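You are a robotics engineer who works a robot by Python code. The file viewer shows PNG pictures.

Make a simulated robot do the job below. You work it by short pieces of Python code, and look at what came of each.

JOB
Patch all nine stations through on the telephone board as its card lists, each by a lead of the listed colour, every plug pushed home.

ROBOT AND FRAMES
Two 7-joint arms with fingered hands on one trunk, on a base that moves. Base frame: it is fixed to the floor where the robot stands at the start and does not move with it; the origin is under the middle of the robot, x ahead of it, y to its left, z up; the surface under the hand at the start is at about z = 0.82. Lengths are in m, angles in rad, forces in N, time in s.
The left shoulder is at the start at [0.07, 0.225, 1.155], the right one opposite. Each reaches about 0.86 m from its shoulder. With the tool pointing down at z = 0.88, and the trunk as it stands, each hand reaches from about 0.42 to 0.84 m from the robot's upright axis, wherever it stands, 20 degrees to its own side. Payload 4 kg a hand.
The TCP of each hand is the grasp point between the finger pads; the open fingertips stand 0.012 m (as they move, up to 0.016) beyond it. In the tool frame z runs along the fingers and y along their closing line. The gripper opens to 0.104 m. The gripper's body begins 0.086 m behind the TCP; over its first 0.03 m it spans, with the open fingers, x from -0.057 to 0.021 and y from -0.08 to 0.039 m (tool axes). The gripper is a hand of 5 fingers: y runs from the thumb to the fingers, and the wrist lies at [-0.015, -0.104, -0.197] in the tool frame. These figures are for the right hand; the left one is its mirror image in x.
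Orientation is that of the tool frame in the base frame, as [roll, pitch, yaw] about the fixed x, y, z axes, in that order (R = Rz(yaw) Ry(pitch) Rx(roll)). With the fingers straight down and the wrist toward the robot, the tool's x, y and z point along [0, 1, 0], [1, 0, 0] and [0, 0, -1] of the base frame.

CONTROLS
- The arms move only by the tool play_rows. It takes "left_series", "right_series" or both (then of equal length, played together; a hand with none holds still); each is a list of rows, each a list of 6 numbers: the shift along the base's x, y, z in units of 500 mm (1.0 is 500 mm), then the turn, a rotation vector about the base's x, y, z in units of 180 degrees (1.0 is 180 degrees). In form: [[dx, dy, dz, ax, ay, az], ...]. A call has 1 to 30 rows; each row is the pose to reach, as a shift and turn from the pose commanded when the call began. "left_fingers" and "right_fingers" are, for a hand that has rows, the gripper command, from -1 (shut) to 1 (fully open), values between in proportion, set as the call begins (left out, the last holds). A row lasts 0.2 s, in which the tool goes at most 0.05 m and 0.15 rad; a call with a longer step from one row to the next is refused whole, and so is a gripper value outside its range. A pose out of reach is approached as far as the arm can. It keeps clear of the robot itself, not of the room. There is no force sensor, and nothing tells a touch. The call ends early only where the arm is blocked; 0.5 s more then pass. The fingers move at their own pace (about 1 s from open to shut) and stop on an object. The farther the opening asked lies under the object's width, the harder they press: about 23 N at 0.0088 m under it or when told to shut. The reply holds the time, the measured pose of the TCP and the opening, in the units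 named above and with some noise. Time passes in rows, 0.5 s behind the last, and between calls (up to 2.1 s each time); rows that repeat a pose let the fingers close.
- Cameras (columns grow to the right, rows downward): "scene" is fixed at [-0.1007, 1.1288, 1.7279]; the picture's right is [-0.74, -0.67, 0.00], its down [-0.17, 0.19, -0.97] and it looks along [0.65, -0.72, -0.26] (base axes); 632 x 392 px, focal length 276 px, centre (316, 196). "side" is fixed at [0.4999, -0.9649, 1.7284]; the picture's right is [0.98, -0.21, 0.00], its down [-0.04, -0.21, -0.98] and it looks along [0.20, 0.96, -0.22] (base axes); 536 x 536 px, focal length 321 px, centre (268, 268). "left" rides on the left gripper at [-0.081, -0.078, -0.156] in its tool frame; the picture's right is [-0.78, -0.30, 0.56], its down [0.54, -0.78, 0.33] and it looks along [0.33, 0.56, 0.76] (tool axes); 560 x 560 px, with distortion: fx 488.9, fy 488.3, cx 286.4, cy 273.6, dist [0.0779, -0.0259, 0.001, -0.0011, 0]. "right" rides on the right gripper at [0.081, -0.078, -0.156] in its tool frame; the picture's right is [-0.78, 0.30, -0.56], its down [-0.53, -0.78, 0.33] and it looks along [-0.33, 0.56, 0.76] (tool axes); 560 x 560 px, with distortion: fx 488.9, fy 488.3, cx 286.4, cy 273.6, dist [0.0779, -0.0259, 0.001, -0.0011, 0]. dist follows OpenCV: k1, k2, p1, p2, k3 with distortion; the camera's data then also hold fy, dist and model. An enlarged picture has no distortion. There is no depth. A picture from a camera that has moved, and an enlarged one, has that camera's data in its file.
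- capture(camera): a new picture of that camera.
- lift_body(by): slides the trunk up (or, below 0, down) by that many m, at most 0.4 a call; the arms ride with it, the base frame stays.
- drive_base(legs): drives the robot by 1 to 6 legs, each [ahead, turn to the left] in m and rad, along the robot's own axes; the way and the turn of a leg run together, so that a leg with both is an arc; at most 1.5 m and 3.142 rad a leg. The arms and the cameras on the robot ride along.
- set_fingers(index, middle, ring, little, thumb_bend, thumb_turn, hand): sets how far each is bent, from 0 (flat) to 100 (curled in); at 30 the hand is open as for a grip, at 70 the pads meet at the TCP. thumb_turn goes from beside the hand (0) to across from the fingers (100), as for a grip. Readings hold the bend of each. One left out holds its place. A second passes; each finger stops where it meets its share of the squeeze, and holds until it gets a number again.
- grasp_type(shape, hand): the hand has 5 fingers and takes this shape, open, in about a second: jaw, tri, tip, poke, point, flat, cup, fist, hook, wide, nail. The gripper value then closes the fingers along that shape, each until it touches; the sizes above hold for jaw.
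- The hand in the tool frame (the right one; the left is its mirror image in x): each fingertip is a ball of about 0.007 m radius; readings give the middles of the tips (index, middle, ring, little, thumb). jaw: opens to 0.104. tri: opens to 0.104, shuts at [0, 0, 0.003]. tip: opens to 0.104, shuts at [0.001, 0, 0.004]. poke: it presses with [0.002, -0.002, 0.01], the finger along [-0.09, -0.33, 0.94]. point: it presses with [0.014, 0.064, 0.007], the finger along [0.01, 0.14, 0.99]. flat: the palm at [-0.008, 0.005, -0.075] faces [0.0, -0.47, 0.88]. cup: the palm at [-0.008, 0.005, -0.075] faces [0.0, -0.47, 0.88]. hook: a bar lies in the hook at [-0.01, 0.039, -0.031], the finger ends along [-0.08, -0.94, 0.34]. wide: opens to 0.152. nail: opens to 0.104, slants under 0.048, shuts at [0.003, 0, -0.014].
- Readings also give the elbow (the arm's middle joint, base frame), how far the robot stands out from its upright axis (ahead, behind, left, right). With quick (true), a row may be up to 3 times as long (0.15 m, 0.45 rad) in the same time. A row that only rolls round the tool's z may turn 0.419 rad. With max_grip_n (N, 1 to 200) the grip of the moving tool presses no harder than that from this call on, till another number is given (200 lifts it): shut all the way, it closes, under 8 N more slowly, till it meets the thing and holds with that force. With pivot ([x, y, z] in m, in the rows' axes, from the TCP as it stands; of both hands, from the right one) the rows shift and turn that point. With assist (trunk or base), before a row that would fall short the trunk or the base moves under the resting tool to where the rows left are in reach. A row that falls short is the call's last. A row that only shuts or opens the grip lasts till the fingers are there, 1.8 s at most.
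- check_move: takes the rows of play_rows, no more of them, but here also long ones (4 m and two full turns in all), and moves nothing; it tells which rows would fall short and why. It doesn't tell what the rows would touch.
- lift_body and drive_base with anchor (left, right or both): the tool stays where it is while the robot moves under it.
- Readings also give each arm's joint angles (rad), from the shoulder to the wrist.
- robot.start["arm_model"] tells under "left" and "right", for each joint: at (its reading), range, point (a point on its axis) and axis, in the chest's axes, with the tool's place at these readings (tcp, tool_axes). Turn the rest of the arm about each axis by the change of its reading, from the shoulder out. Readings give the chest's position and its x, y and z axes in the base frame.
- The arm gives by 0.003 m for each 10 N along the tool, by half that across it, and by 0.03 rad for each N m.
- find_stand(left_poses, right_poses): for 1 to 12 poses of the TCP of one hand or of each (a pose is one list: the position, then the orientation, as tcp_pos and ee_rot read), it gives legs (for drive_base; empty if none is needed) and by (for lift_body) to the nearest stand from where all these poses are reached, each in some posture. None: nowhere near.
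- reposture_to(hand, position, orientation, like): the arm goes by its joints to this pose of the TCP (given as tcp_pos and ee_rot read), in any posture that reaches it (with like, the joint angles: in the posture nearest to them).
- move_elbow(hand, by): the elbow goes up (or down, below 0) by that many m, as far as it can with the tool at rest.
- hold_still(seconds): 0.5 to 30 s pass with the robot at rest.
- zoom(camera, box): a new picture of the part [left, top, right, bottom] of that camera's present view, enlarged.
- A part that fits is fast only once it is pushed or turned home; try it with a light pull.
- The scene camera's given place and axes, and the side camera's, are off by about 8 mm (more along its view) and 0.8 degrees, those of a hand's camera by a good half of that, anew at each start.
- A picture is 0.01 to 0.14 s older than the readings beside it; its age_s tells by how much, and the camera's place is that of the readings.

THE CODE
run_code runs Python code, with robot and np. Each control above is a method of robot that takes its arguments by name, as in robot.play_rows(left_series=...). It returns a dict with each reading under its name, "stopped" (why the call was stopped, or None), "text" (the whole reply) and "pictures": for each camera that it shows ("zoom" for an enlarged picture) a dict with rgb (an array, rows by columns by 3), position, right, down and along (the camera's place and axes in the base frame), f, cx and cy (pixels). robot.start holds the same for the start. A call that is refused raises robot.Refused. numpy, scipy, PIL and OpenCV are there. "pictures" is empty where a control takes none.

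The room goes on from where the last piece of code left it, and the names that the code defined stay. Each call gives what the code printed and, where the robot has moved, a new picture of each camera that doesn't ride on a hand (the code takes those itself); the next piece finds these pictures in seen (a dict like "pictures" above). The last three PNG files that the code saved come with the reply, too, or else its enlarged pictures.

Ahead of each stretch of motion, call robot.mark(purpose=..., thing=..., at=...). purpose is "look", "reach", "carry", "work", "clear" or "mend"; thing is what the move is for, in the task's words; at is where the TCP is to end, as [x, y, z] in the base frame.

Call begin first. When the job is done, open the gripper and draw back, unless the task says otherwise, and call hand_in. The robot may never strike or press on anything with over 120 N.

Request:
begin()

```text
The code runs in /workdir/runs/start0.
time_s: 0.0
left_tcp_pos: [0.3747, 0.4026, 0.9811]
left_ee_rot: [-3.14, 0.0, 1.571]
left_grip_width: 0.1036
left_shape: jaw
left_bend: [30.0, 30.0, 30.0, 30.0, 30.0, 97.0]
left_fingertips: [[-0.0063, 0.0579, 0.0042], [0.0115, 0.0583, 0.0041], [0.0281, 0.06, 0.0001], [0.0436, 0.057, -0.0185], [0.0002, -0.0586, 0.0027]]
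left_joint angles: [-0.379, 1.063, 0.785, 2.372, 1.182, -1.555, 0.396]
left_elbow: [0.0285, 0.5168, 1.0127]
right_tcp_pos: [0.5105, -0.0086, 0.9812]
right_ee_rot: [3.139, 0.0, 1.568]
right_grip_width: 0.1037
right_shape: jaw
right_bend: [30.0, 30.0, 30.0, 30.0, 30.0, 97.0]
right_fingertips: [[0.0063, 0.0583, 0.0033], [-0.0118, 0.0597, 0.0042], [-0.0278, 0.0587, -0.0004], [-0.0428, 0.0566, -0.0193], [0.0004, -0.0595, 0.0007]]
right_joint angles: [1.696, 0.393, -1.632, 1.948, -2.114, 1.513, -1.555]
right_elbow: [0.3815, -0.3356, 1.1923]
trunk travel left (down, up): [-0.65, 0.29]
robot x, y, heading: [0.0039, -0.0002, -0.002]
stands out: [0.587, 0.27, 0.595, 0.391]
chest position: [-0.0005, 0.0004, 1.1562]
chest axes: [[1.0, 0.0, -0.0001], [0.0, 1.0, -0.0002], [0.0001, 0.0002, 1.0]]
at 0 s; pictures: scene, side
```

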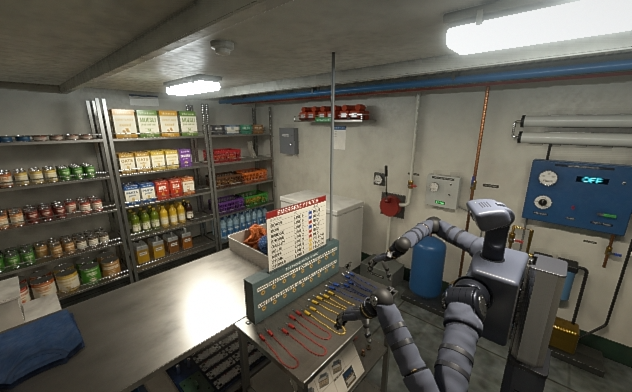

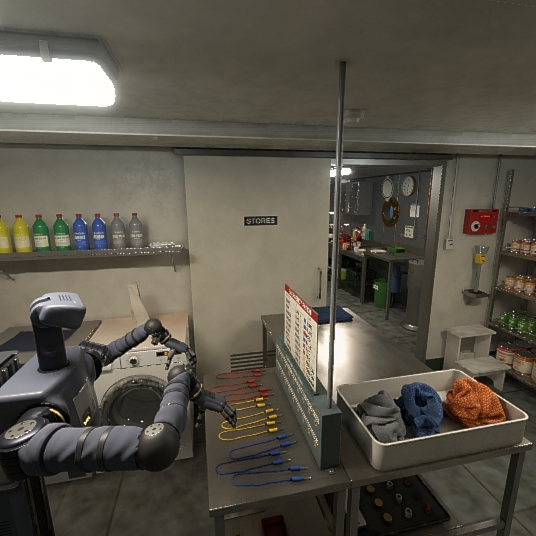

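```python
from PIL import Image
import cv2
def save(p,name): Image.fromarray(p['rgb']).save(name)
r=robot.zoom(camera='scene',box=[255,185,345,275]); p=r['pictures']['zoom']; save(p,'a.png'); print({k:v for k,v in p.items() if k!='rgb'},p['rgb'].shape); zs1=p
r=robot.zoom(camera='scene',box=[235,230,385,380]); p=r['pictures']['zoom']; save(p,'b.png'); zs2=p
r=robot.zoom(camera='side',box=[195,350,350,505]); p=r['pictures']['zoom']; save(p,'c.png'); zd1=p
print(robot.start['arm_model'])
print(robot.start.keys())
```

```text
{'position': array([-0.1007,  1.1288,  1.7279]), 'right': array([-0.7418, -0.6706,  0.    ]), 'down': array([-0.173 ,  0.1914, -0.9662]), 'along': array([ 0.6479, -0.7167, -0.258 ]), 'f': 1202.2, 'cx': 385.7, 'cy': 47.9, 'age_s': 0.065} (392, 632, 3)
{'left': {'at': [-0.37909, 1.06221, 0.7861, 2.37103, 1.18229, -1.55491, 0.39654], 'range': [[-1.15192, 2.96706], [-0.40143, 2.56563], [-2.56563, 2.56563], [0.03491, 2.51327], [-2.86234, 2.86234], [-2.00713, 2.00713], [-3.00197, 3.00197]], 'point': [[0.0698, 0.1548, 0.0001], [0.0698, 0.2248, 0.0001], [0.052, 0.3113, -0.0447], [0.0281, 0.52, -0.1429], [0.1123, 0.4987, -0.0909], [0.2695, 0.4172, 0.0235], [0.3026, 0.4172, -0.0205]], 'axis': [[0.0, -1.0, -0.0002], [0.929, 0.0001, -0.37], [0.1802, -0.8735, 0.4523], [0.4291, -0.3439, -0.8352], [-0.7458, 0.3868, -0.5424], [-0.309, -0.9222, -0.2327], [-0.602, 0.0003, 0.7985]], 'slides': [False, False, False, False, False, False, False], 'tcp': [0.3739, 0.4021, -0.1738], 'tool_axes': [[0.0007, 1.0, 0.0002], [1.0, -0.0007, 0.0002], [0.0002, 0.0002, -1.0]]}, 'right': {'at': [1.69716, 0.39218, -1.63223, 1.94779, -2.11377, 1.5139, -1.55491], 'range': [[-1.15192, 2.96706], [-0.40143, 2.56563], [-2.56563, 2.56563], [0.03491, 2.51327], [-2.86234, 2.86234], [-2.00713, 2.00713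], [-3.00197, 3.00197]], 'point': [[0.0698, -0.1552, 0.0001], [0.0698, -0.2252, 0.0], [0.1606, -0.263, 0.0116], [0.3801, -0.3329, 0.0382], [0.4021, -0.2341, 0.0349], [0.4067, -0.0237, 0.0234], [0.4398, -0.0237, -0.0205]], 'axis': [[0.0, -1.0, -0.0002], [0.1262, 0.0002, -0.992], [0.9167, -0.3822, 0.1165], [-0.1027, 0.0565, 0.9931], [0.0216, 0.9983, -0.0546], [-0.7984, -0.0156, -0.6019], [0.6019, 0.0003, -0.7985]], 'slides': [False, False, False, False, False, False, False], 'tcp': [0.5111, -0.0086, -0.1738], 'tool_axes': [[0.0, 1.0, 0.0003], [1.0, 0.0, 0.0002], [0.0002, 0.0003, -1.0]]}}
dict_keys(['stopped', 'text', 'time_s', 'left_tcp_pos', 'left_ee_rot', 'left_grip_width', 'left_shape', 'left_bend', 'left_fingertips', 'left_joint angles', 'left_elbow', 'right_tcp_pos', 'right_ee_rot', 'right_grip_width', 'right_shape', 'right_bend', 'right_fingertips', 'right_joint angles', 'right_elbow', 'trunk travel left (down, up)', 'robot x, y, heading', 'stands out', 'chest position', 'chest axes', 'pictures', 'arm_model'])
at 0 s; pictures: a.png, b.png, c.png
```

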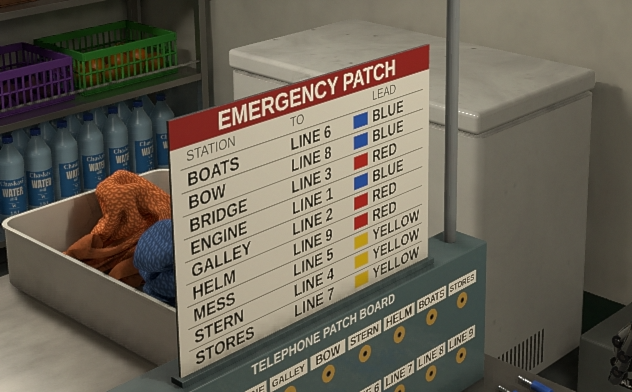

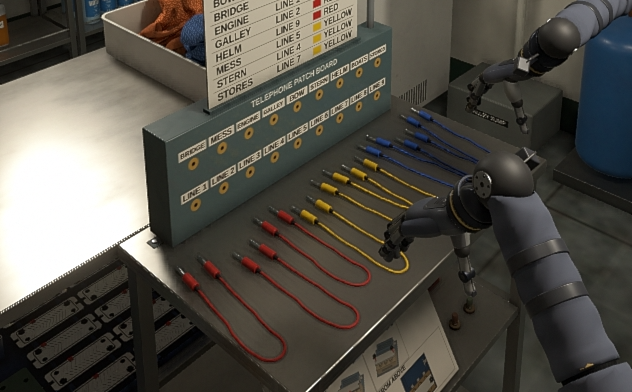

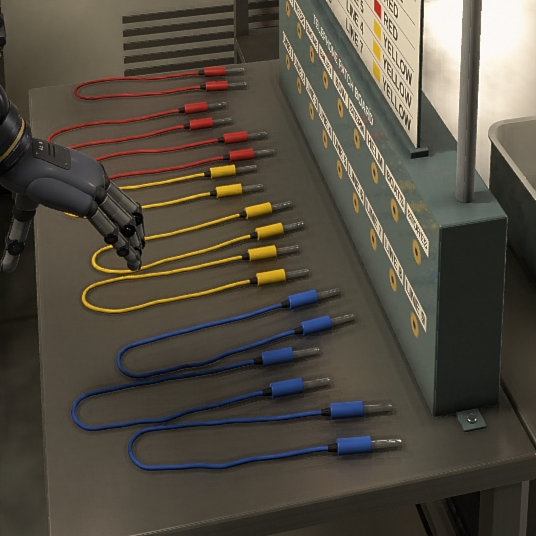

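```python
r=robot.zoom(camera='scene',box=[245,255,305,325]); p=r['pictures']['zoom']; save(p,'a.png'); zs3=p
r=robot.zoom(camera='scene',box=[285,235,345,305]); p=r['pictures']['zoom']; save(p,'b.png'); zs4=p
r=robot.zoom(camera='scene',box=[300,335,375,392]); p=r['pictures']['zoom']; save(p,'c.png'); 
```

```text
at 0 s; pictures: a.png, b.png, c.png
```

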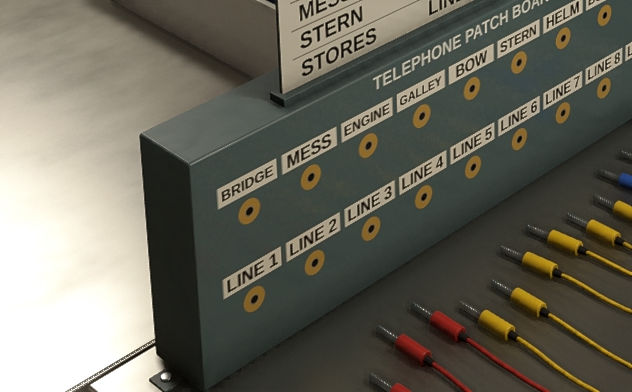

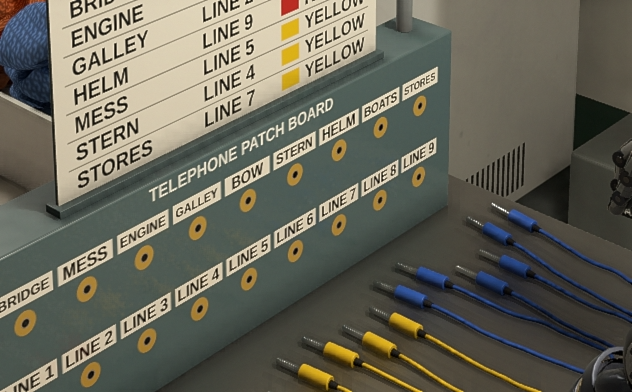

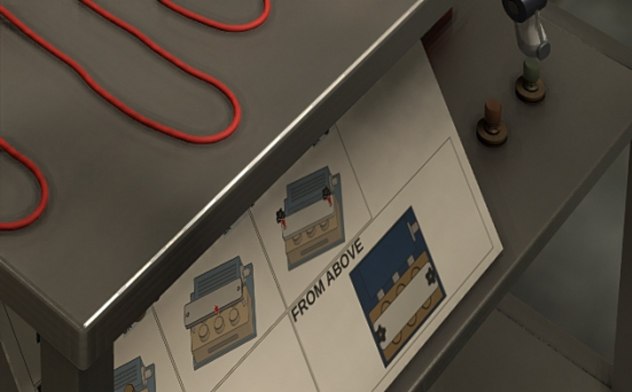

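```python
for c in ['left','right']:
    r=robot.capture(camera=c); p=r['pictures'][c]; save(p,c+'.png'); print({k:v for k,v in p.items() if k!='rgb'})
    globals()['h0_'+c]=p
```

```text
{'position': array([0.2974, 0.3209, 1.138 ]), 'right': array([-0.297 , -0.7745, -0.5584]), 'down': array([-0.7751,  0.5372, -0.3327]), 'along': array([ 0.5576,  0.334 , -0.76  ]), 'f': 488.9, 'cx': 286.4, 'cy': 273.6, 'fy': 488.3, 'dist': array([ 0.0779, -0.0259,  0.001 , -0.0011,  0.    ]), 'model': 'radial', 'age_s': 0.038}
{'position': array([0.4343, 0.0723, 1.1358]), 'right': array([ 0.2965, -0.7765,  0.556 ]), 'down': array([-0.7769, -0.5347, -0.3324]), 'along': array([ 0.5555, -0.3334, -0.7618]), 'f': 488.9, 'cx': 286.4, 'cy': 273.6, 'fy': 488.3, 'dist': array([ 0.0779, -0.0259,  0.001 , -0.0011,  0.    ]), 'model': 'radial', 'age_s': 0.045}
at 0 s; pictures: left.png, right.png
```

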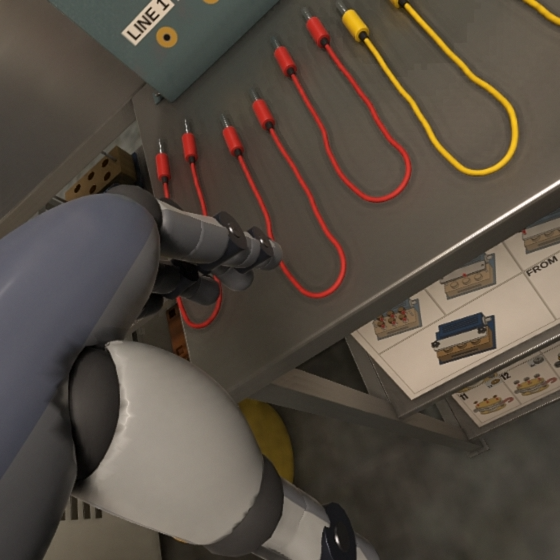

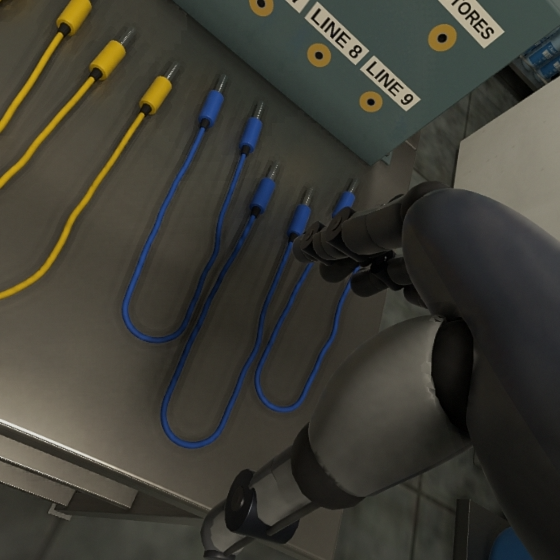

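```python
from scipy.spatial.transform import Rotation as Rot
from scipy.optimize import least_squares
from scipy import ndimage as ndi
np.set_printoptions(precision=4,suppress=True,linewidth=160)
def Kd(p):
    K=np.array([[p['f'],0,p['cx']],[0,p.get('fy',p['f']),p['cy']],[0,0,1.]])
    d=np.array(p['dist'],float) if 'dist' in p else np.zeros(5)
    return K,d
def Rcam(p):
    M=np.array([p['right'],p['down'],p['along']],float).T
    U,S,Vt=np.linalg.svd(M); return U@Vt
def norm_xy(p,uv):
    K,d=Kd(p); return cv2.undistortPoints(np.array(uv,float).reshape(-1,1,2),K,d).reshape(-1,2)
def ray(p,uv):
    n=norm_xy(p,uv)[0]; v=Rcam(p)@np.array([n[0],n[1],1]); return np.array(p['position'],float),v/np.linalg.norm(v)
def proj(p,X):
    K,d=Kd(p); Xc=(np.array(X,float).reshape(-1,3)-p['position'])@Rcam(p)
    return cv2.projectPoints(Xc,np.zeros(3),np.zeros(3),K,d)[0].reshape(-1,2)
def tri(obs):
    A=np.zeros((3,3));b=np.zeros(3)
    rs=[ray(p,uv) for p,uv in obs]
    for o,v in rs:
        M=np.eye(3)-np.outer(v,v);A+=M;b+=M@o
    X=np.linalg.solve(A,b)
    return X,[np.linalg.norm(np.cross(X-o,v)) for o,v in rs]
def onplane(p,uv,ax,val):
    o,v=ray(p,uv); return o+v*(val-o[ax])/v[ax]
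def Z(cam,box,name=None):
    p=robot.zoom(camera=cam,box=[int(b) for b in box])['pictures']['zoom']
    if name: save(p,name)
    return p
zd2=Z('side',[270,360,340,460],'a.png')
zr1=Z('right',[230,0,490,200],'b.png')
zl1=Z('left',[110,0,310,200],'c.png')
for p in (zd2,zr1,zl1): print({k:v for k,v in p.items() if k!='rgb'})
```

```text
{'position': array([ 0.4999, -0.9649,  1.7284]), 'right': array([ 0.9782, -0.2077,  0.    ]), 'down': array([-0.0447, -0.2104, -0.9766]), 'along': array([ 0.2028,  0.9553, -0.2151]), 'f': 1721.8, 'cx': 69.7, 'cy': -493.1, 'age_s': 0.047}
{'position': array([0.4343, 0.0723, 1.1358]), 'right': array([ 0.2965, -0.7765,  0.556 ]), 'down': array([-0.7769, -0.5347, -0.3324]), 'along': array([ 0.5555, -0.3334, -0.7618]), 'f': 1063.8, 'cx': 122.2, 'cy': 610.0, 'age_s': 0.045}
{'position': array([0.2974, 0.3209, 1.138 ]), 'right': array([-0.297 , -0.7745, -0.5584]), 'down': array([-0.7751,  0.5372, -0.3327]), 'along': array([ 0.5576,  0.334 , -0.76  ]), 'f': 1383.6, 'cx': 493.2, 'cy': 763.2, 'age_s': 0.038}
at 0 s; pictures: a.png, b.png, c.png
```

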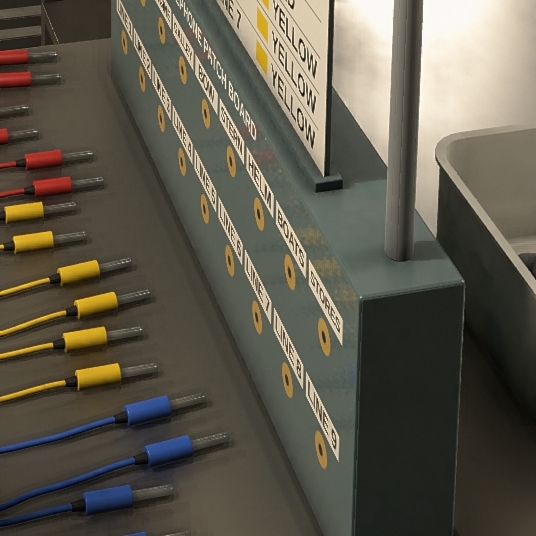

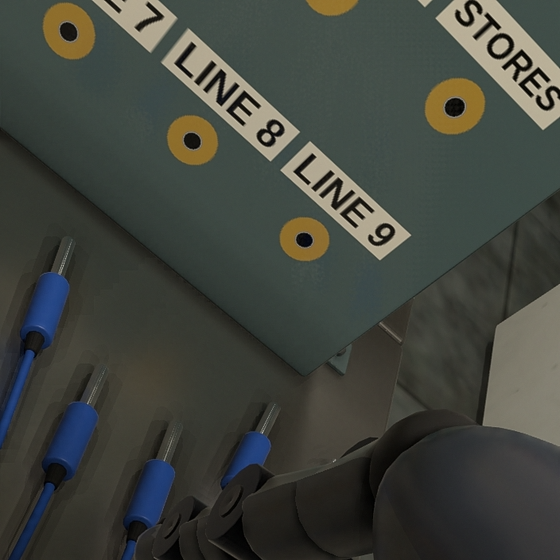

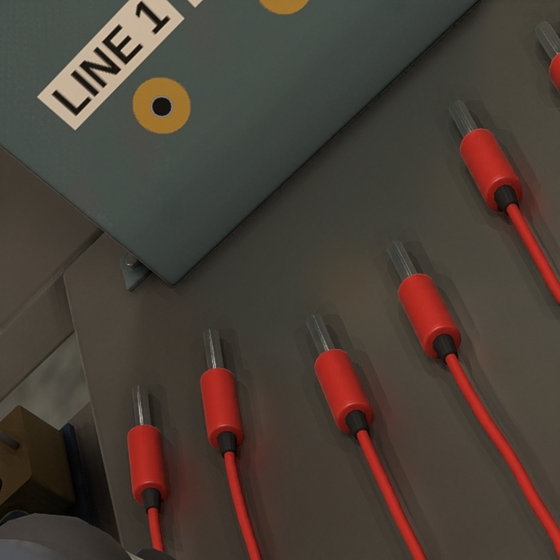

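```python
def rings(p,minA=40,show=False):
    im=p['rgb']; hsv=cv2.cvtColor(im,cv2.COLOR_RGB2HSV).astype(int)
    m=(hsv[...,0]>=12)&(hsv[...,0]<=30)&(hsv[...,1]>110)&(hsv[...,2]>55)
    m=ndi.binary_closing(m,iterations=1)
    lab,n=ndi.label(m); out=[]
    for i in range(1,n+1):
        b=lab==i
        if b.sum()<minA: continue
        f=ndi.binary_fill_holes(b)
        ys,xs=np.nonzero(f)
        edge=xs.min()==0 or ys.min()==0 or xs.max()==im.shape[1]-1 or ys.max()==im.shape[0]-1
        hole=f.sum()-b.sum()
        out.append((round(xs.mean(),2),round(ys.mean(),2),int(f.sum()),int(hole),bool(edge)))
    return out
zd3=Z('side',[265,345,335,415],'a.png')
for n,p in [('zs3',zs3),('zs4',zs4),('zd2',zd2),('zd3',zd3),('zr1',zr1),('zl1',zl1)]:
    print(n); 
    for o in rings(p): print('  ',o)
```

```text
zs3
   (np.float64(604.13), np.float64(14.85), 217, 12, False)
   (np.float64(562.55), np.float64(37.81), 229, 13, False)
   (np.float64(518.49), np.float64(61.9), 248, 17, False)
   (np.float64(471.4), np.float64(87.9), 272, 20, False)
   (np.float64(603.38), np.float64(87.64), 204, 16, False)
   (np.float64(562.45), np.float64(112.42), 223, 15, False)
   (np.float64(421.15), np.float64(115.61), 310, 23, False)
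   (np.float64(518.9), np.float64(138.92), 240, 17, False)
   (np.float64(367.73), np.float64(145.17), 346, 28, False)
   (np.float64(472.52), np.float64(166.75), 266, 23, False)
   (np.float64(310.37), np.float64(176.6), 388, 32, False)
   (np.float64(423.12), np.float64(196.48), 304, 20, False)
   (np.float64(248.81), np.float64(210.55), 429, 43, False)
   (np.float64(622.11), np.float64(207.95), 230, 0, False)
   (np.float64(370.5), np.float64(228.18), 330, 23, False)
   (np.float64(602.68), np.float64(230.2), 470, 0, False)
   (np.float64(564.66), np.float64(240.18), 473, 0, False)
   (np.float64(605.43), np.float64(256.65), 559, 0, False)
   (np.float64(626.96), np.float64(244.0), 45, 0, False)
   (np.float64(314.32), np.float64(262.02), 373, 33, False)
   (np.float64(540.37), np.float64(262.28), 516, 0, False)
   (np.float64(595.4), np.float64(292.16), 489, 0, False)
   (np.float64(253.85), np.float64(298.55), 410, 36, False)
   (np.float64(528.04), np.float64(299.37), 542, 0, False)
   (np.float64(496.5), np.float64(322.42), 567, 0, False)
   (np.float64(588.47), np.float64(339.53), 580, 0, False)
   (np.float64(555.53), np.float64(364.57), 618, 0, False)
zs4
   (np.float64(289.51), np.float64(29.02), 287, 0, False)
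   (np.float64(289.73), np.float64(53.79), 281, 0, False)
   (np.float64(290.29), np.float64(78.52), 282, 0, False)
   (np.float64(419.23), np.float64(105.33), 195, 0, False)
   (np.float64(380.13), np.float64(126.87), 211, 5, False)
   (np.float64(338.53), np.float64(149.8), 224, 8, False)
   (np.float64(294.47), np.float64(173.96), 250, 14, False)
   (np.float64(418.14), np.float64(176.35), 178, 5, False)
   (np.float64(247.42), np.float64(199.8), 271, 16, False)
   (np.float64(379.25), np.float64(199.7), 196, 10, False)
   (np.float64(338.49), np.float64(224.38), 217, 13, False)
   (np.float64(197.23), np.float64(227.58), 310, 16, False)
   (np.float64(294.93), np.float64(250.9), 236, 11, False)
   (np.float64(143.75), np.float64(257.15), 342, 22, False)
   (np.float64(248.5), np.float64(278.65), 265, 16, False)
   (np.float64(86.39), np.float64(288.69), 381, 30, False)
   (np.float64(199.1), np.float64(308.62), 295, 16, False)
   (np.float64(24.82), np.float64(322.57), 419, 35, False)
   (np.float64(404.82), np.float64(323.51), 490, 0, False)
   (np.float64(146.48), np.float64(340.28), 328, 23, False)
   (np.float64(382.17), np.float64(358.29), 1303, 0, False)
   (np.float64(479.78), np.float64(364.29), 803, 0, False)
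   (np.float64(340.38), np.float64(353.83), 599, 0, False)
   (np.float64(428.42), np.float64(372.55), 472, 0, False)
   (np.float64(90.25), np.float64(374.11), 370, 30, False)
   (np.float64(315.99), np.float64(376.21), 658, 0, False)
   (np.float64(342.9), np.float64(387.64), 78, 0, False)
zd2
   (np.float64(262.0), np.float64(24.54), 239, 0, False)
   (np.float64(161.43), np.float64(29.5), 120, 0, False)
   (np.float64(124.26), np.float64(42.13), 77, 0, False)
   (np.float64(261.39), np.float64(57.19), 246, 0, False)
   (np.float64(182.62), np.float64(69.49), 134, 0, False)
   (np.float64(141.87), np.float64(78.43), 95, 0, False)
   (np.float64(205.69), np.float64(113.02), 147, 0, False)
   (np.float64(160.98), np.float64(118.2), 104, 0, False)
   (np.float64(230.89), np.float64(161.01), 178, 0, False)
   (np.float64(182.01), np.float64(161.42), 113, 0, False)
   (np.float64(204.63), np.float64(208.61), 133, 0, False)
   (np.float64(258.61), np.float64(213.65), 216, 0, False)
   (np.float64(23.32), np.float64(210.58), 686, 0, False)
   (np.float64(33.7), np.float64(245.35), 1034, 0, False)
   (np.float64(229.49), np.float64(259.97), 162, 0, False)
   (np.float64(289.56), np.float64(271.73), 263, 0, False)
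   (np.float64(78.16), np.float64(270.62), 747, 0, False)
   (np.float64(24.87), np.float64(285.61), 381, 0, False)
   (np.float64(92.12), np.float64(300.07), 1045, 0, False)
   (np.float64(256.84), np.float64(317.08), 193, 0, False)
   (np.float64(32.96), np.float64(321.8), 512, 0, False)
   (np.float64(323.7), np.float64(336.6), 296, 0, False)
   (np.float64(91.03), np.float64(356.31), 2281, 0, False)
   (np.float64(26.91), np.float64(349.55), 412, 0, False)
   (np.float64(286.99), np.float64(379.7), 237, 0, False)
   (np.float64(32.95), np.float64(389.32), 502, 0, False)
   (np.float64(320.51), np.float64(449.47), 276, 0, False)
zd3
   (np.float64(100.98), np.float64(57.21), 177, 0, False)
   (np.float64(298.94), np.float64(103.28), 527, 0, False)
   (np.float64(126.42), np.float64(105.43), 217, 0, False)
   (np.float64(298.06), np.float64(150.31), 524, 0, False)
   (np.float64(154.02), np.float64(157.61), 254, 0, False)
   (np.float64(100.99), np.float64(174.64), 176, 0, False)
   (np.float64(297.02), np.float64(196.72), 526, 0, False)
   (np.float64(184.18), np.float64(214.56), 285, 0, False)
   (np.float64(126.22), np.float64(227.26), 213, 0, False)
   (np.float64(217.1), np.float64(276.63), 324, 0, False)
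   (np.float64(153.63), np.float64(283.98), 226, 0, False)
   (np.float64(253.27), np.float64(345.07), 381, 0, False)
   (np.float64(183.26), np.float64(345.42), 261, 0, False)
   (np.float64(215.68), np.float64(412.85), 303, 0, False)
   (np.float64(293.16), np.float64(420.32), 441, 5, False)
   (np.float64(251.17), np.float64(486.71), 362, 0, False)
   (np.float64(337.07), np.float64(503.13), 515, 25, False)
   (np.float64(35.51), np.float64(501.95), 1449, 0, False)
   (np.float64(35.21), np.float64(529.26), 458, 0, False)
   (np.float64(78.83), np.float64(532.7), 76, 0, False)
zr1
   (np.float64(331.4), np.float64(6.58), 540, 0, False)
   (np.float64(68.45), np.float64(30.49), 2305, 354, False)
   (np.float64(454.53), np.float64(105.65), 2666, 407, False)
   (np.float64(192.12), np.float64(139.68), 1992, 310, False)
   (np.float64(303.9), np.float64(238.64), 1708, 272, False)
zl1
   (np.float64(283.43), np.float64(6.08), 472, 0, False)
   (np.float64(161.16), np.float64(105.11), 2626, 389, False)
   (np.float64(13.02), np.float64(420.49), 343, 0, False)
   (np.float64(2.73), np.float64(471.65), 85, 0, False)
at 0 s; pictures: a.png
```

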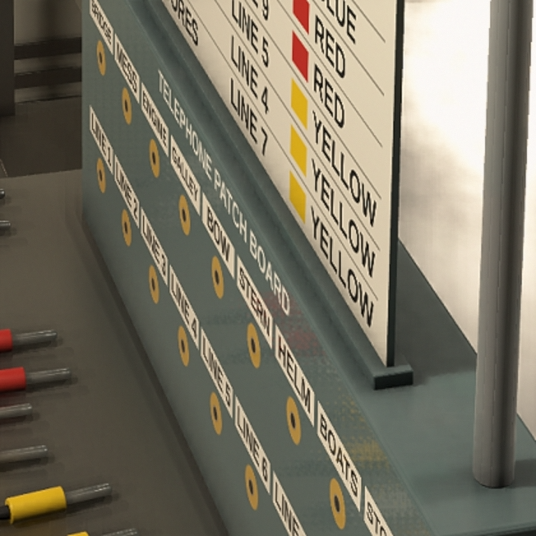

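```python
JO=[] # (cam, pic, (row,col), uv) row 0 = lines, 1 = stations
def add(cam,p,row,cols,uvs):
    for c,uv in zip(cols,uvs): JO.append((cam,p,(row,c),uv))
add('scene',zs4,1,range(1,10),[(24.82,322.57),(86.39,288.69),(143.75,257.15),(197.23,227.58),(247.42,199.8),(294.47,173.96),(338.53,149.8),(380.13,126.87),(419.23,105.33)])
add('scene',zs4,0,range(2,10),[(90.25,374.11),(146.48,340.28),(199.1,308.62),(248.5,278.65),(294.93,250.9),(338.49,224.38),(379.25,199.7),(418.14,176.35)])
add('scene',zs3,0,[1],[(253.85,298.55)])
add('side',zd3,1,range(1,9),[(100.98,57.21),(126.42,105.43),(154.02,157.61),(184.18,214.56),(217.1,276.63),(253.27,345.07),(293.16,420.32),(337.07,503.13)])
add('side',zd2,1,[9],[(323.7,336.6)])
add('side',zd2,0,range(1,10),[(124.26,42.13),(141.87,78.43),(160.98,118.2),(182.01,161.42),(204.63,208.61),(229.49,259.97),(256.84,317.08),(286.99,379.7),(320.51,449.47)])
add('right',zr1,0,[7,8,9],[(68.45,30.49),(192.12,139.68),(303.9,238.64)])
add('right',zr1,1,[9],[(454.53,105.65)])
add('left',zl1,0,[1],[(161.16,105.11)])
for row in (0,1):
  for c in range(1,10):
    X,e=tri([(p,uv) for cam,p,k,uv in JO if k==(row,c)]); print(row,c,X,np.array(e))
zd4=Z('side',[235,360,295,420],'a.png')
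zd5=Z('side',[245,400,305,460],'b.png')
zd6=Z('side',[255,428,318,491],'c.png')
```

```text
0 1 [0.8462 0.4632 0.8821] [0.0112 0.0119 0.0032]
0 2 [0.8471 0.3948 0.8832] [0.0116 0.0116]
0 3 [0.8472 0.3293 0.8833] [0.0117 0.0117]
0 4 [0.8475 0.2636 0.8835] [0.0119 0.0119]
0 5 [0.8476 0.1979 0.8838] [0.0119 0.0119]
0 6 [0.8476 0.1324 0.8841] [0.0122 0.0122]
0 7 [0.8467 0.0691 0.8813] [0.0106 0.0143 0.0055]
0 8 [0.8472 0.0041 0.8815] [0.0109 0.0142 0.0052]
0 9 [ 0.8475 -0.0611  0.8816] [0.0115 0.0141 0.0051]
1 1 [0.847  0.4597 0.9673] [0.0108 0.0108]
1 2 [0.8471 0.394  0.9676] [0.0109 0.0109]
1 3 [0.8471 0.3284 0.9679] [0.0111 0.0111]
1 4 [0.8473 0.2627 0.9681] [0.0112 0.0112]
1 5 [0.8474 0.197  0.9685] [0.0113 0.0113]
1 6 [0.8475 0.1314 0.9687] [0.0114 0.0114]
1 7 [0.8477 0.0659 0.9688] [0.0116 0.0116]
1 8 [0.8478 0.0005 0.9692] [0.0117 0.0117]
1 9 [ 0.8478 -0.0613  0.9658] [0.0113 0.0134 0.0055]
at 0 s; pictures: a.png, b.png, c.png
```

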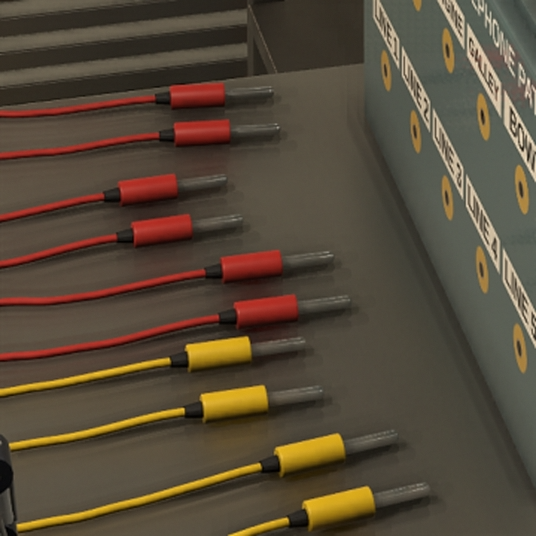

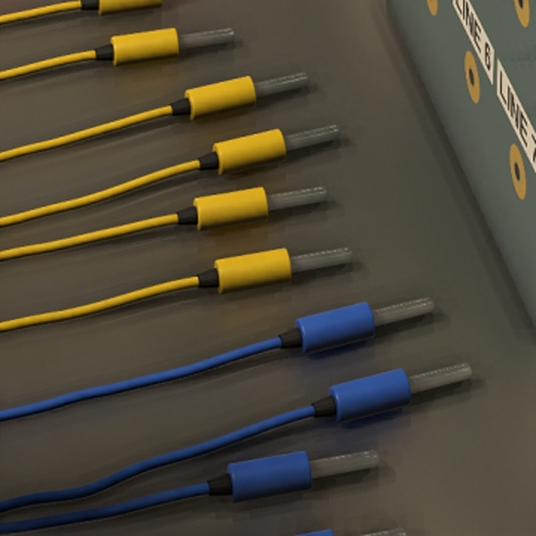

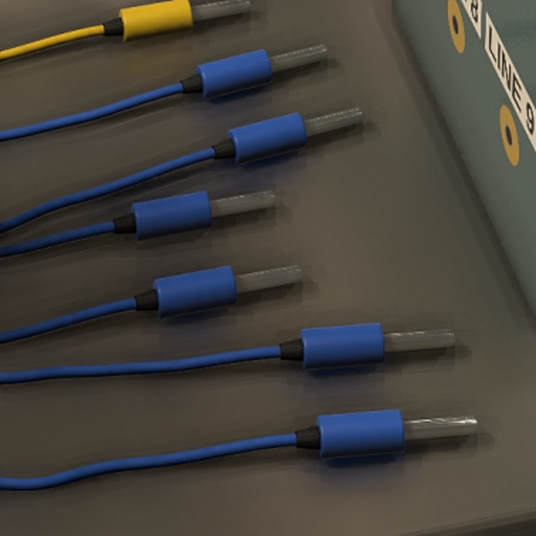

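```python
def cmask(im,col):
    hsv=cv2.cvtColor(cv2.GaussianBlur(im,(3,3),0.7),cv2.COLOR_RGB2HSV).astype(int);H,S,V=hsv[...,0],hsv[...,1],hsv[...,2]
    if col=='r': return ((H<8)|(H>170))&(S>115)&(V>45)
    if col=='y': return (H>=17)&(H<=32)&(S>150)&(V>60)
    if col=='b': return (H>=100)&(H<=122)&(S>100)&(V>35)
def sleeves(p,k=9,minA=150):
    out=[]
    for col in 'ryb':
        m=cmask(p['rgb'],col).astype(np.uint8)
        m=cv2.morphologyEx(m,cv2.MORPH_CLOSE,np.ones((3,3),np.uint8))
        m=cv2.morphologyEx(m,cv2.MORPH_OPEN,cv2.getStructuringElement(cv2.MORPH_ELLIPSE,(k,k)))
        lab,n=ndi.label(m)
        for i in range(1,n+1):
            ys,xs=np.nonzero(lab==i)
            if len(xs)<minA: continue
            C=np.cov(xs,ys);w,v=np.linalg.eigh(C)
            out.append((col,round(float(xs.mean()),1),round(float(ys.mean()),1),len(xs),round(float(np.sqrt(12*w[1])),1),round(float(np.sqrt(12*w[0])),1)))
    return out
zs5=Z('scene',[250,300,330,350],'a.png')
zs6=Z('scene',[290,268,370,318],'b.png')
zl2=Z('left',[140,0,420,200])
zr2=Z('right',[40,0,380,260],'c.png')
for n,p,k in [('zd4',zd4,13),('zd5',zd5,15),('zd6',zd6,15),('zs5',zs5,9),('zs6',zs6,7),('zl2',zl2,15),('zr2',zr2,15)]:
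    print(n)
    for o in sleeves(p,k): print('  ',o, onplane(p,o[1:3],2,0.828))
```

```text
zd4
   ('r', 196.6, 93.9, 1225, 54.4, 22.0) [0.765  0.5654 0.828 ]
   ('r', 201.5, 131.0, 1323, 56.0, 23.1) [0.7606 0.5244 0.828 ]
   ('r', 147.8, 187.6, 1386, 58.6, 23.3) [0.7207 0.4727 0.828 ]
   ('r', 161.2, 228.1, 1513, 59.8, 24.8) [0.7216 0.4319 0.828 ]
   ('r', 250.9, 264.3, 1502, 60.7, 24.3) [0.7631 0.3884 0.828 ]
   ('r', 264.5, 307.9, 1758, 61.6, 28.4) [0.7625 0.3486 0.828 ]
   ('y', 218.5, 351.4, 1672, 63.9, 25.7) [0.7322 0.3171 0.828 ]
   ('y', 234.1, 400.9, 1806, 65.8, 27.0) [0.7325 0.2761 0.828 ]
   ('y', 310.1, 451.8, 1810, 67.2, 26.6) [0.7612 0.2302 0.828 ]
   ('y', 338.3, 505.2, 1988, 68.5, 28.6) [0.7659 0.1896 0.828 ]
   ('y', 249.3, 531.2, 199, 22.7, 8.9) [0.7215 0.1805 0.828 ]
zd5
   ('y', 116.7, 4.1, 356, 37.7, 9.5) [0.7245 0.3103 0.828 ]
   ('y', 144.8, 43.8, 1791, 65.9, 26.8) [0.7325 0.276  0.828 ]
   ('y', 221.1, 94.4, 1786, 66.4, 26.5) [0.7613 0.2302 0.828 ]
   ('y', 249.4, 147.8, 1957, 68.3, 28.2) [0.7661 0.1896 0.828 ]
   ('y', 231.4, 204.9, 2139, 71.2, 29.6) [0.7494 0.1531 0.828 ]
   ('y', 252.6, 267.0, 2302, 73.0, 31.1) [0.7499 0.112  0.828 ]
   ('b', 335.6, 324.7, 2249, 73.5, 30.2) [0.7771 0.0702 0.828 ]
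   ('b', 370.8, 392.0, 2427, 75.7, 31.7) [0.7817 0.0296 0.828 ]
   ('b', 269.5, 473.2, 2662, 79.4, 33.2) [ 0.7303 -0.0042  0.828 ]
zd6
   ('y', 156.0, 16.7, 1978, 69.3, 28.1) [0.75   0.1115 0.828 ]
   ('b', 234.7, 70.9, 2024, 69.8, 28.6) [0.7772 0.0702 0.828 ]
   ('b', 267.8, 134.9, 2168, 72.2, 29.7) [0.7817 0.0297 0.828 ]
   ('b', 171.5, 212.2, 2394, 75.5, 31.4) [ 0.7303 -0.0041  0.828 ]
   ('b', 194.9, 288.6, 2617, 78.3, 33.0) [ 0.7304 -0.0452  0.828 ]
   ('b', 342.0, 343.4, 2794, 80.1, 34.4) [ 0.7815 -0.0839  0.828 ]
   ('b', 360.5, 430.8, 3130, 83.3, 37.1) [ 0.7767 -0.1246  0.828 ]
zs5
   ('r', 380.8, 100.8, 1009, 47.9, 20.9) [0.7388 0.3294 0.828 ]
   ('r', 332.2, 133.8, 1054, 48.4, 21.7) [0.7392 0.3704 0.828 ]
   ('r', 326.2, 203.9, 1183, 51.3, 22.8) [0.6978 0.4138 0.828 ]
   ('r', 424.0, 205.0, 193, 24.6, 7.8) [0.6549 0.3762 0.828 ]
   ('r', 274.4, 243.1, 1287, 52.6, 24.4) [0.6967 0.455  0.828 ]
   ('r', 479.4, 310.4, 2514, 292.6, 9.9) [0.5757 0.4135 0.828 ]
   ('r', 594.3, 243.0, 442, 55.3, 8.1) [0.5617 0.3328 0.828 ]
   ('r', 158.7, 256.7, 1239, 50.3, 24.6) [0.7373 0.5058 0.828 ]
   ('r', 569.9, 289.6, 1528, 154.7, 43.7) [0.5489 0.3689 0.828 ]
   ('r', 383.5, 328.7, 1814, 198.0, 10.0) [0.6053 0.4578 0.828 ]
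   ('r', 94.5, 294.3, 1455, 50.5, 28.9) [0.7413 0.5474 0.828 ]
   ('r', 234.8, 338.4, 1466, 150.0, 10.1) [0.6598 0.5162 0.828 ]
   ('r', 148.3, 356.7, 892, 90.2, 10.0) [0.6843 0.5553 0.828 ]
   ('y', 511.3, 14.8, 942, 48.1, 19.5) [0.7359 0.2118 0.828 ]
   ('y', 541.9, 4.9, 240, 22.0, 10.8) [0.7278 0.1903 0.828 ]
   ('y', 596.2, 8.8, 329, 38.4, 8.5) [0.6983 0.1692 0.828 ]
   ('y', 494.1, 67.2, 952, 46.8, 20.1) [0.7082 0.2584 0.828 ]
   ('y', 449.8, 99.2, 989, 48.4, 20.3) [0.708  0.2994 0.828 ]
zs6
   ('r', 67.5, 351.9, 1025, 48.4, 21.1) [0.7386 0.3294 0.828 ]
   ('r', 16.3, 381.4, 755, 40.6, 20.3) [0.7424 0.3693 0.828 ]
   ('r', 108.9, 381.6, 269, 33.3, 8.0) [0.7003 0.3315 0.828 ]
   ('y', 322.2, 194.1, 772, 44.2, 17.4) [0.725  0.0949 0.828 ]
   ('y', 285.4, 220.8, 827, 44.9, 18.3) [0.7243 0.1355 0.828 ]
   ('y', 430.3, 253.1, 1186, 174.6, 7.9) [0.6297 0.0978 0.828 ]
   ('y', 232.1, 234.9, 855, 46.4, 18.3) [0.741  0.1717 0.828 ]
   ('y', 380.3, 277.4, 1113, 154.2, 8.2) [0.6388 0.1405 0.828 ]
   ('y', 346.7, 290.1, 1426, 189.4, 9.1) [0.647  0.1654 0.828 ]
   ('y', 197.3, 265.8, 899, 47.4, 18.8) [0.736 0.212 0.828]
   ('y', 305.5, 322.8, 1328, 176.0, 8.6) [0.6462 0.2085 0.828 ]
   ('y', 180.6, 318.2, 964, 47.6, 20.2) [0.7081 0.2584 0.828 ]
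   ('y', 136.3, 349.9, 988, 48.4, 20.3) [0.708  0.2993 0.828 ]
   ('y', 250.5, 364.7, 745, 97.8, 7.7) [0.6462 0.2618 0.828 ]
   ('y', 180.7, 380.6, 298, 36.8, 8.0) [0.6683 0.3014 0.828 ]
   ('b', 485.8, 48.3, 576, 37.6, 15.2) [ 0.7509 -0.1394  0.828 ]
   ('b', 450.1, 66.6, 612, 38.5, 15.8) [ 0.756 -0.099  0.828]
   ('b', 475.1, 112.2, 687, 41.7, 16.3) [ 0.7052 -0.0604  0.828 ]
   ('b', 359.8, 128.5, 715, 42.7, 16.6) [0.7555 0.0138 0.828 ]
   ('b', 442.9, 135.4, 710, 42.5, 16.6) [ 0.7051 -0.0198  0.828 ]
   ('b', 330.1, 154.3, 757, 43.8, 17.2) [0.7511 0.0539 0.828 ]
   ('b', 446.3, 167.6, 587, 90.1, 6.7) [0.6795 0.0112 0.828 ]
   ('b', 492.6, 162.2, 288, 47.4, 6.1) [ 0.6589 -0.0163  0.828 ]
   ('b', 392.5, 184.4, 439, 73.7, 6.0) [0.6956 0.0529 0.828 ]
   ('b', 481.0, 226.4, 181, 31.8, 5.8) [0.6215 0.051  0.828 ]
zl2
   ('r', 352.0, 79.7, 1392, 45.9, 29.8) [0.7509 0.3319 0.828 ]
   ('r', 287.3, 136.2, 1294, 44.9, 28.2) [0.7513 0.3736 0.828 ]
   ('r', 308.0, 172.0, 169, 13.3, 12.2) [0.7175 0.3732 0.828 ]
   ('r', 243.5, 240.8, 1380, 48.0, 28.2) [0.7092 0.4182 0.828 ]
   ('r', 183.0, 294.3, 1327, 46.9, 27.7) [0.7081 0.46   0.828 ]
   ('r', 97.4, 307.3, 1218, 45.7, 26.1) [0.7489 0.5119 0.828 ]
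   ('r', 49.5, 352.0, 1545, 55.7, 29.8) [0.7471 0.551  0.828 ]
   ('y', 504.2, 13.2, 1135, 40.1, 31.5) [0.712  0.2612 0.828 ]
   ('y', 534.2, 45.1, 427, 22.9, 18.2) [0.6814 0.2609 0.828 ]
   ('y', 425.6, 67.6, 1585, 49.0, 31.9) [0.7194 0.3014 0.828 ]
   ('y', 455.7, 109.8, 237, 15.7, 14.5) [0.6818 0.3019 0.828 ]
   ('y', 554.8, 246.3, 158, 16.2, 9.8) [0.5796 0.303  0.828 ]
zr2
   ('y', 62.4, 42.9, 1901, 53.2, 35.3) [0.7478 0.1734 0.828 ]
   ('y', 114.5, 114.1, 1809, 53.7, 33.2) [0.7318 0.1379 0.828 ]
   ('y', 191.2, 169.3, 1577, 51.6, 30.0) [0.7334 0.0976 0.828 ]
   ('b', 281.0, 190.2, 1245, 47.3, 25.7) [0.7603 0.0578 0.828 ]
   ('b', 345.7, 233.5, 1155, 46.1, 24.5) [0.7647 0.0181 0.828 ]
   ('b', 365.7, 333.8, 1233, 49.1, 24.6) [ 0.7155 -0.0155  0.828 ]
   ('b', 503.7, 345.0, 540, 26.9, 19.5) [ 0.7734 -0.0939  0.828 ]
   ('b', 425.9, 377.8, 1170, 47.9, 23.9) [ 0.7159 -0.0556  0.828 ]
at 0 s; pictures: a.png, b.png, c.png
```

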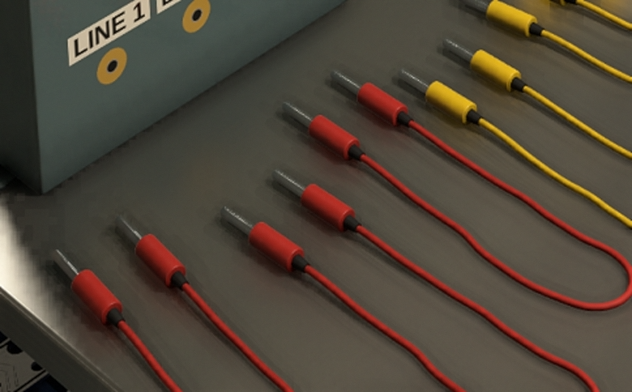

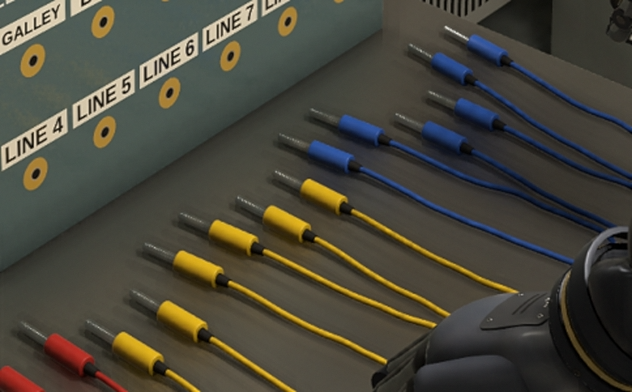

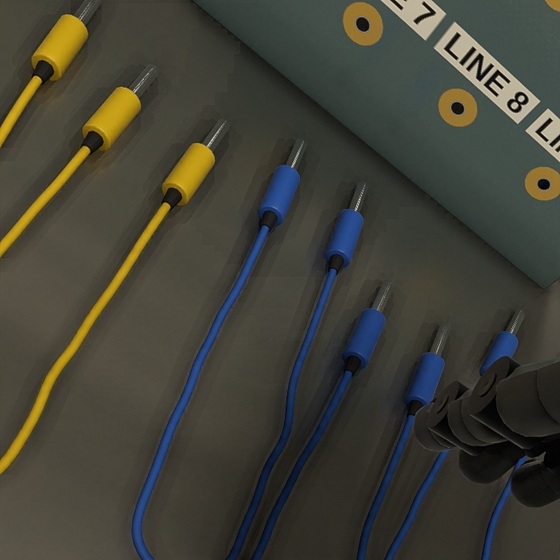

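```python
PO=[]
def addp(cam,p,ids,uvs):
    for i,uv in zip(ids,uvs): PO.append((cam,p,i,uv))
addp('side',zd4,range(0,10),[(196.6,93.9),(201.5,131.0),(147.8,187.6),(161.2,228.1),(250.9,264.3),(264.5,307.9),(218.5,351.4),(234.1,400.9),(310.1,451.8),(338.3,505.2)])
addp('side',zd5,[10,11],[(231.4,204.9),(252.6,267.0)])
addp('side',zd6,range(12,18),[(234.7,70.9),(267.8,134.9),(171.5,212.2),(194.9,288.6),(342.0,343.4),(360.5,430.8)])
addp('scene',zs5,range(0,8),[(94.5,294.3),(158.7,256.7),(274.4,243.1),(326.2,203.9),(332.2,133.8),(380.8,100.8),(449.8,99.2),(494.1,67.2)])
addp('scene',zs6,range(8,18),[(197.3,265.8),(232.1,234.9),(285.4,220.8),(322.2,194.1),(330.1,154.3),(359.8,128.5),(442.9,135.4),(475.1,112.2),(450.1,66.6),(485.8,48.3)])
addp('left',zl2,range(1,7),[(97.4,307.3),(183.0,294.3),(243.5,240.8),(287.3,136.2),(352.0,79.7),(425.6,67.6)])
addp('right',zr2,range(9,16),[(62.4,42.9),(114.5,114.1),(191.2,169.3),(281.0,190.2),(345.7,233.5),(365.7,333.8),(425.9,377.8)])
CAMS=['scene','side','left','right']
CORR={c:np.zeros(6) for c in CAMS}
def fix(p,cam,c=None):
    c=CORR[cam] if c is None else c
    R=Rcam(p); q=dict(p); q['position']=np.array(p['position'])+R@c[3:]
    R2=R@Rot.from_rotvec(c[:3]).as_matrix(); q['right'],q['down'],q['along']=R2.T
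    return q
def jack(g,row,col):
    u=np.array([-np.sin(g[3]),np.cos(g[3]),0])
    return np.array(g[:3])+u*(5-col)*g[4]+np.array([0,0,row*g[5]])
def unpack(x):
    return {c:x[6*i:6*i+6] for i,c in enumerate(CAMS)},x[24:30],x[30],x[31:67].reshape(18,2)
def res(x):
    C,g,zp,P=unpack(x); r=[]
    for cam,p,k,uv in JO:
        r+=list((proj(fix(p,cam,C[cam]),jack(g,*k))[0]-uv)/0.5)
    for cam,p,i,uv in PO:
        r+=list((proj(fix(p,cam,C[cam]),[P[i,0],P[i,1],zp])[0]-uv)/1.5)
    for c in CAMS:
        s=1 if c in('scene','side') else 0.55
        r+=list(C[c][:3]/(s*0.009))+list(C[c][3:]/(s*np.array([0.005,0.005,0.008])))
    return np.array(r)
x0=np.r_[np.zeros(24),0.847,0.198,0.884,0,0.065,0.085,0.828,np.c_[np.full(18,0.74),np.linspace(0.55,-0.13,18)].ravel()]
s=least_squares(res,x0,x_scale=0.01); C,G,ZP,PL=unpack(s.x); CORR.update(C)
cov=np.linalg.inv(s.jac.T@s.jac); sd=np.sqrt(np.diag(cov))
print(s.cost,len(s.fun)); print(C); print(G,sd[24:30],ZP,sd[30]); print(PL)
print(np.round(s.fun,1))
```

```text
12.808343225330077 204
{'scene': array([ 0.0003, -0.0078, -0.0017, -0.0004, -0.0016,  0.0029]), 'side': array([-0.0012, -0.0066,  0.0053, -0.0003,  0.0041, -0.0048]), 'left': array([ 0.0001, -0.0002, -0.0004, -0.0009, -0.0003,  0.0054]), 'right': array([ 0.0056,  0.0001,  0.0048,  0.0006,  0.0009, -0.0058])}
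[0.8454 0.2042 0.8808 0.0115 0.0657 0.0846] [0.003  0.0024 0.0032 0.0025 0.0003 0.0004] 0.8299323672714273 0.0032913311690823534
[[ 0.748   0.5522]
 [ 0.7441  0.5109]
 [ 0.7043  0.4598]
 [ 0.7055  0.4188]
 [ 0.747   0.3753]
 [ 0.7466  0.3346]
 [ 0.7164  0.3043]
 [ 0.7171  0.2637]
 [ 0.7455  0.2177]
 [ 0.7506  0.1772]
 [ 0.7343  0.1411]
 [ 0.7353  0.1003]
 [ 0.7624  0.0594]
 [ 0.767   0.0192]
 [ 0.7164 -0.0145]
 [ 0.7168 -0.0552]
 [ 0.7675 -0.0939]
 [ 0.7629 -0.1343]]
[-0.2 -0.1 -0.1 -0.1 -0.1 -0.2  0.   0.  -0.1  0.4 -0.2  0.4 -0.   0.1 -0.1  0.2  0.1  0.1 -0.2 -0.1  0.1 -0.3  0.1 -0.5 -0.  -0.  -0.3 -0.4 -0.3  0.2  0.2
  0.1 -0.2  0.1 -0.2 -0.1 -0.2 -0.2 -0.1 -0.3  0.1 -0.   0.  -0.1  0.   0.  -0.1 -0.5 -0.3 -0.7 -0.1  0.   0.3  0.1 -0.1 -0.1 -0.1  0.6 -0.   0.5 -0.5  0.4
 -0.3  0.3 -0.3  0.8 -0.3  0.2 -0.1  0.6  0.1  0.6  0.6 -0.5  0.1 -0.4  0.3 -0.2 -0.6  0.4  0.1 -0.2  0.1 -0.8  0.5 -0.5  0.  -0.5  0.2 -0.3  0.4 -0.2  0.6
  0.7 -0.1  0.1  0.1 -0.  -0.   0.2  0.3  0.3  0.1  0.3  0.5  0.2  0.  -0.5 -0.  -0.5  0.3 -0.3  0.3 -0.5  0.2 -0.3  0.1 -0.3  0.4 -0.1  0.3  0.2  0.  -0.
  0.1  0.2  0.5  0.   0.6  0.3  0.4  0.1  0.1  0.2 -0.2  0.1  0.   0.1 -0.1  0.2  0.1  0.1 -0.4 -0.2 -0.2 -0.3 -0.  -0.   0.1 -0.1  0.6 -0.1  0.5 -0.2  0.3
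  0.3  0.3 -0.   0.2  0.  -0.2  0.2 -0.5  0.5 -0.5 -0.2 -0.3  0.1 -0.2 -0.  -0.6  0.3  0.   0.7  0.1  0.5 -0.2  0.6  0.   0.6  0.  -0.9 -0.2 -0.1 -0.3  0.4
 -0.1 -0.7  0.6 -0.1  0.8 -0.6  0.  -0.  -0.1 -0.3 -0.1  1.2  1.1  0.   1.   0.2  0.3 -1.3]
at 0 s; pictures: none, as the robot has not moved
```

```python
q=fix(zd6,'side')
pts={'boot_back':(296,438),'sleeve_back':(319,436),'sleeve_front':(402,428),'tip':(476,425)}
for k,v in pts.items(): print(k,onplane(q,v,2,ZP))
d=np.linalg.norm(onplane(q,(360,431),2,ZP)-q['position']); print('px mm',d/q['f']*1000, q['f'])
# board / card
q2=fix(zd2,'side'); 
print('top front corner',onplane(q2,(360,298),0,0.849),'top back',tri([(q2,(463,283)),(fix(zs4,'scene'),(436,20))]))
print('top front',tri([(q2,(360,298)),(fix(zs4,'scene'),(451,29))]))
print('card bottom right',tri([(q2,(327,178)),(fix(zs4,'scene'),(375,50))]))
q1=fix(zs1,'scene'); print('card top', onplane(q1,(429,44),0,0.875),onplane(q1,(170,120),0,0.875))
print('left top corner',onplane(fix(zs3,'scene'),(190,165),0,0.842), onplane(fix(zs3,'scene'),(204,390),0,0.842))
def ortho(p,z,xr=(0.45,0.9),yr=(0.65,-0.25),res=0.001):
    xs=np.arange(xr[1],xr[0],-res); ys=np.arange(yr[0],yr[1],-res)
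    X,Y=np.meshgrid(xs,ys,indexing='ij'); P=np.c_[X.ravel(),Y.ravel(),np.full(X.size,z)]
    K,dd=Kd(p); Xc=(P-p['position'])@Rcam(p); n=Xc[:,:2]/Xc[:,2:]; r2=(n**2).sum(1)
    f=1+dd[0]*r2+dd[1]*r2*r2
    u=(n[:,0]*f+2*dd[2]*n[:,0]*n[:,1]+dd[3]*(r2+2*n[:,0]**2))*K[0,0]+K[0,2]; v=(n[:,1]*f+dd[2]*(r2+2*n[:,1]**2)+2*dd[3]*n[:,0]*n[:,1])*K[1,1]+K[1,2]
    bad=(Xc[:,2]<0.01)|(r2>1.5); u[bad]=-5
    return cv2.remap(p['rgb'],u.reshape(X.shape).astype(np.float32),v.reshape(X.shape).astype(np.float32),cv2.INTER_LINEAR)
o1=ortho(fix(zd1,'side'),0.825); o2=ortho(fix(zs2,'scene'),0.825)
Image.fromarray(np.vstack([o1,o2])).save('a.png')
Image.fromarray(zd6['rgb'][380:480,270:500]).resize((920,400),Image.BICUBIC).save('b.png')
```

```text
boot_back [ 0.7378 -0.1324  0.8299]
sleeve_back [ 0.7466 -0.1334  0.8299]
sleeve_front [ 0.7787 -0.1366  0.8299]
tip [ 0.8068 -0.1412  0.8299]
px mm 0.45849334716134543 2733.0
top front corner [ 0.849  -0.115   1.0356] top back (array([ 0.8981, -0.1322,  1.0375]), [np.float64(0.014251495559045167), np.float64(0.014251495559045617)])
top front (array([ 0.8499, -0.1137,  1.035 ]), [np.float64(0.0005759122590561461), np.float64(0.0005759122590563874)])
card bottom right (array([ 0.8673, -0.006 ,  1.0423]), [np.float64(0.0004244859827834089), np.float64(0.000424485982783136)])
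card top [ 0.875  -0.0151  1.334 ] [0.875  0.4003 1.3326]
left top corner [0.842  0.5202 1.0336] [0.842  0.5213 0.8235]
at 0 s; pictures: a.png, b.png
```

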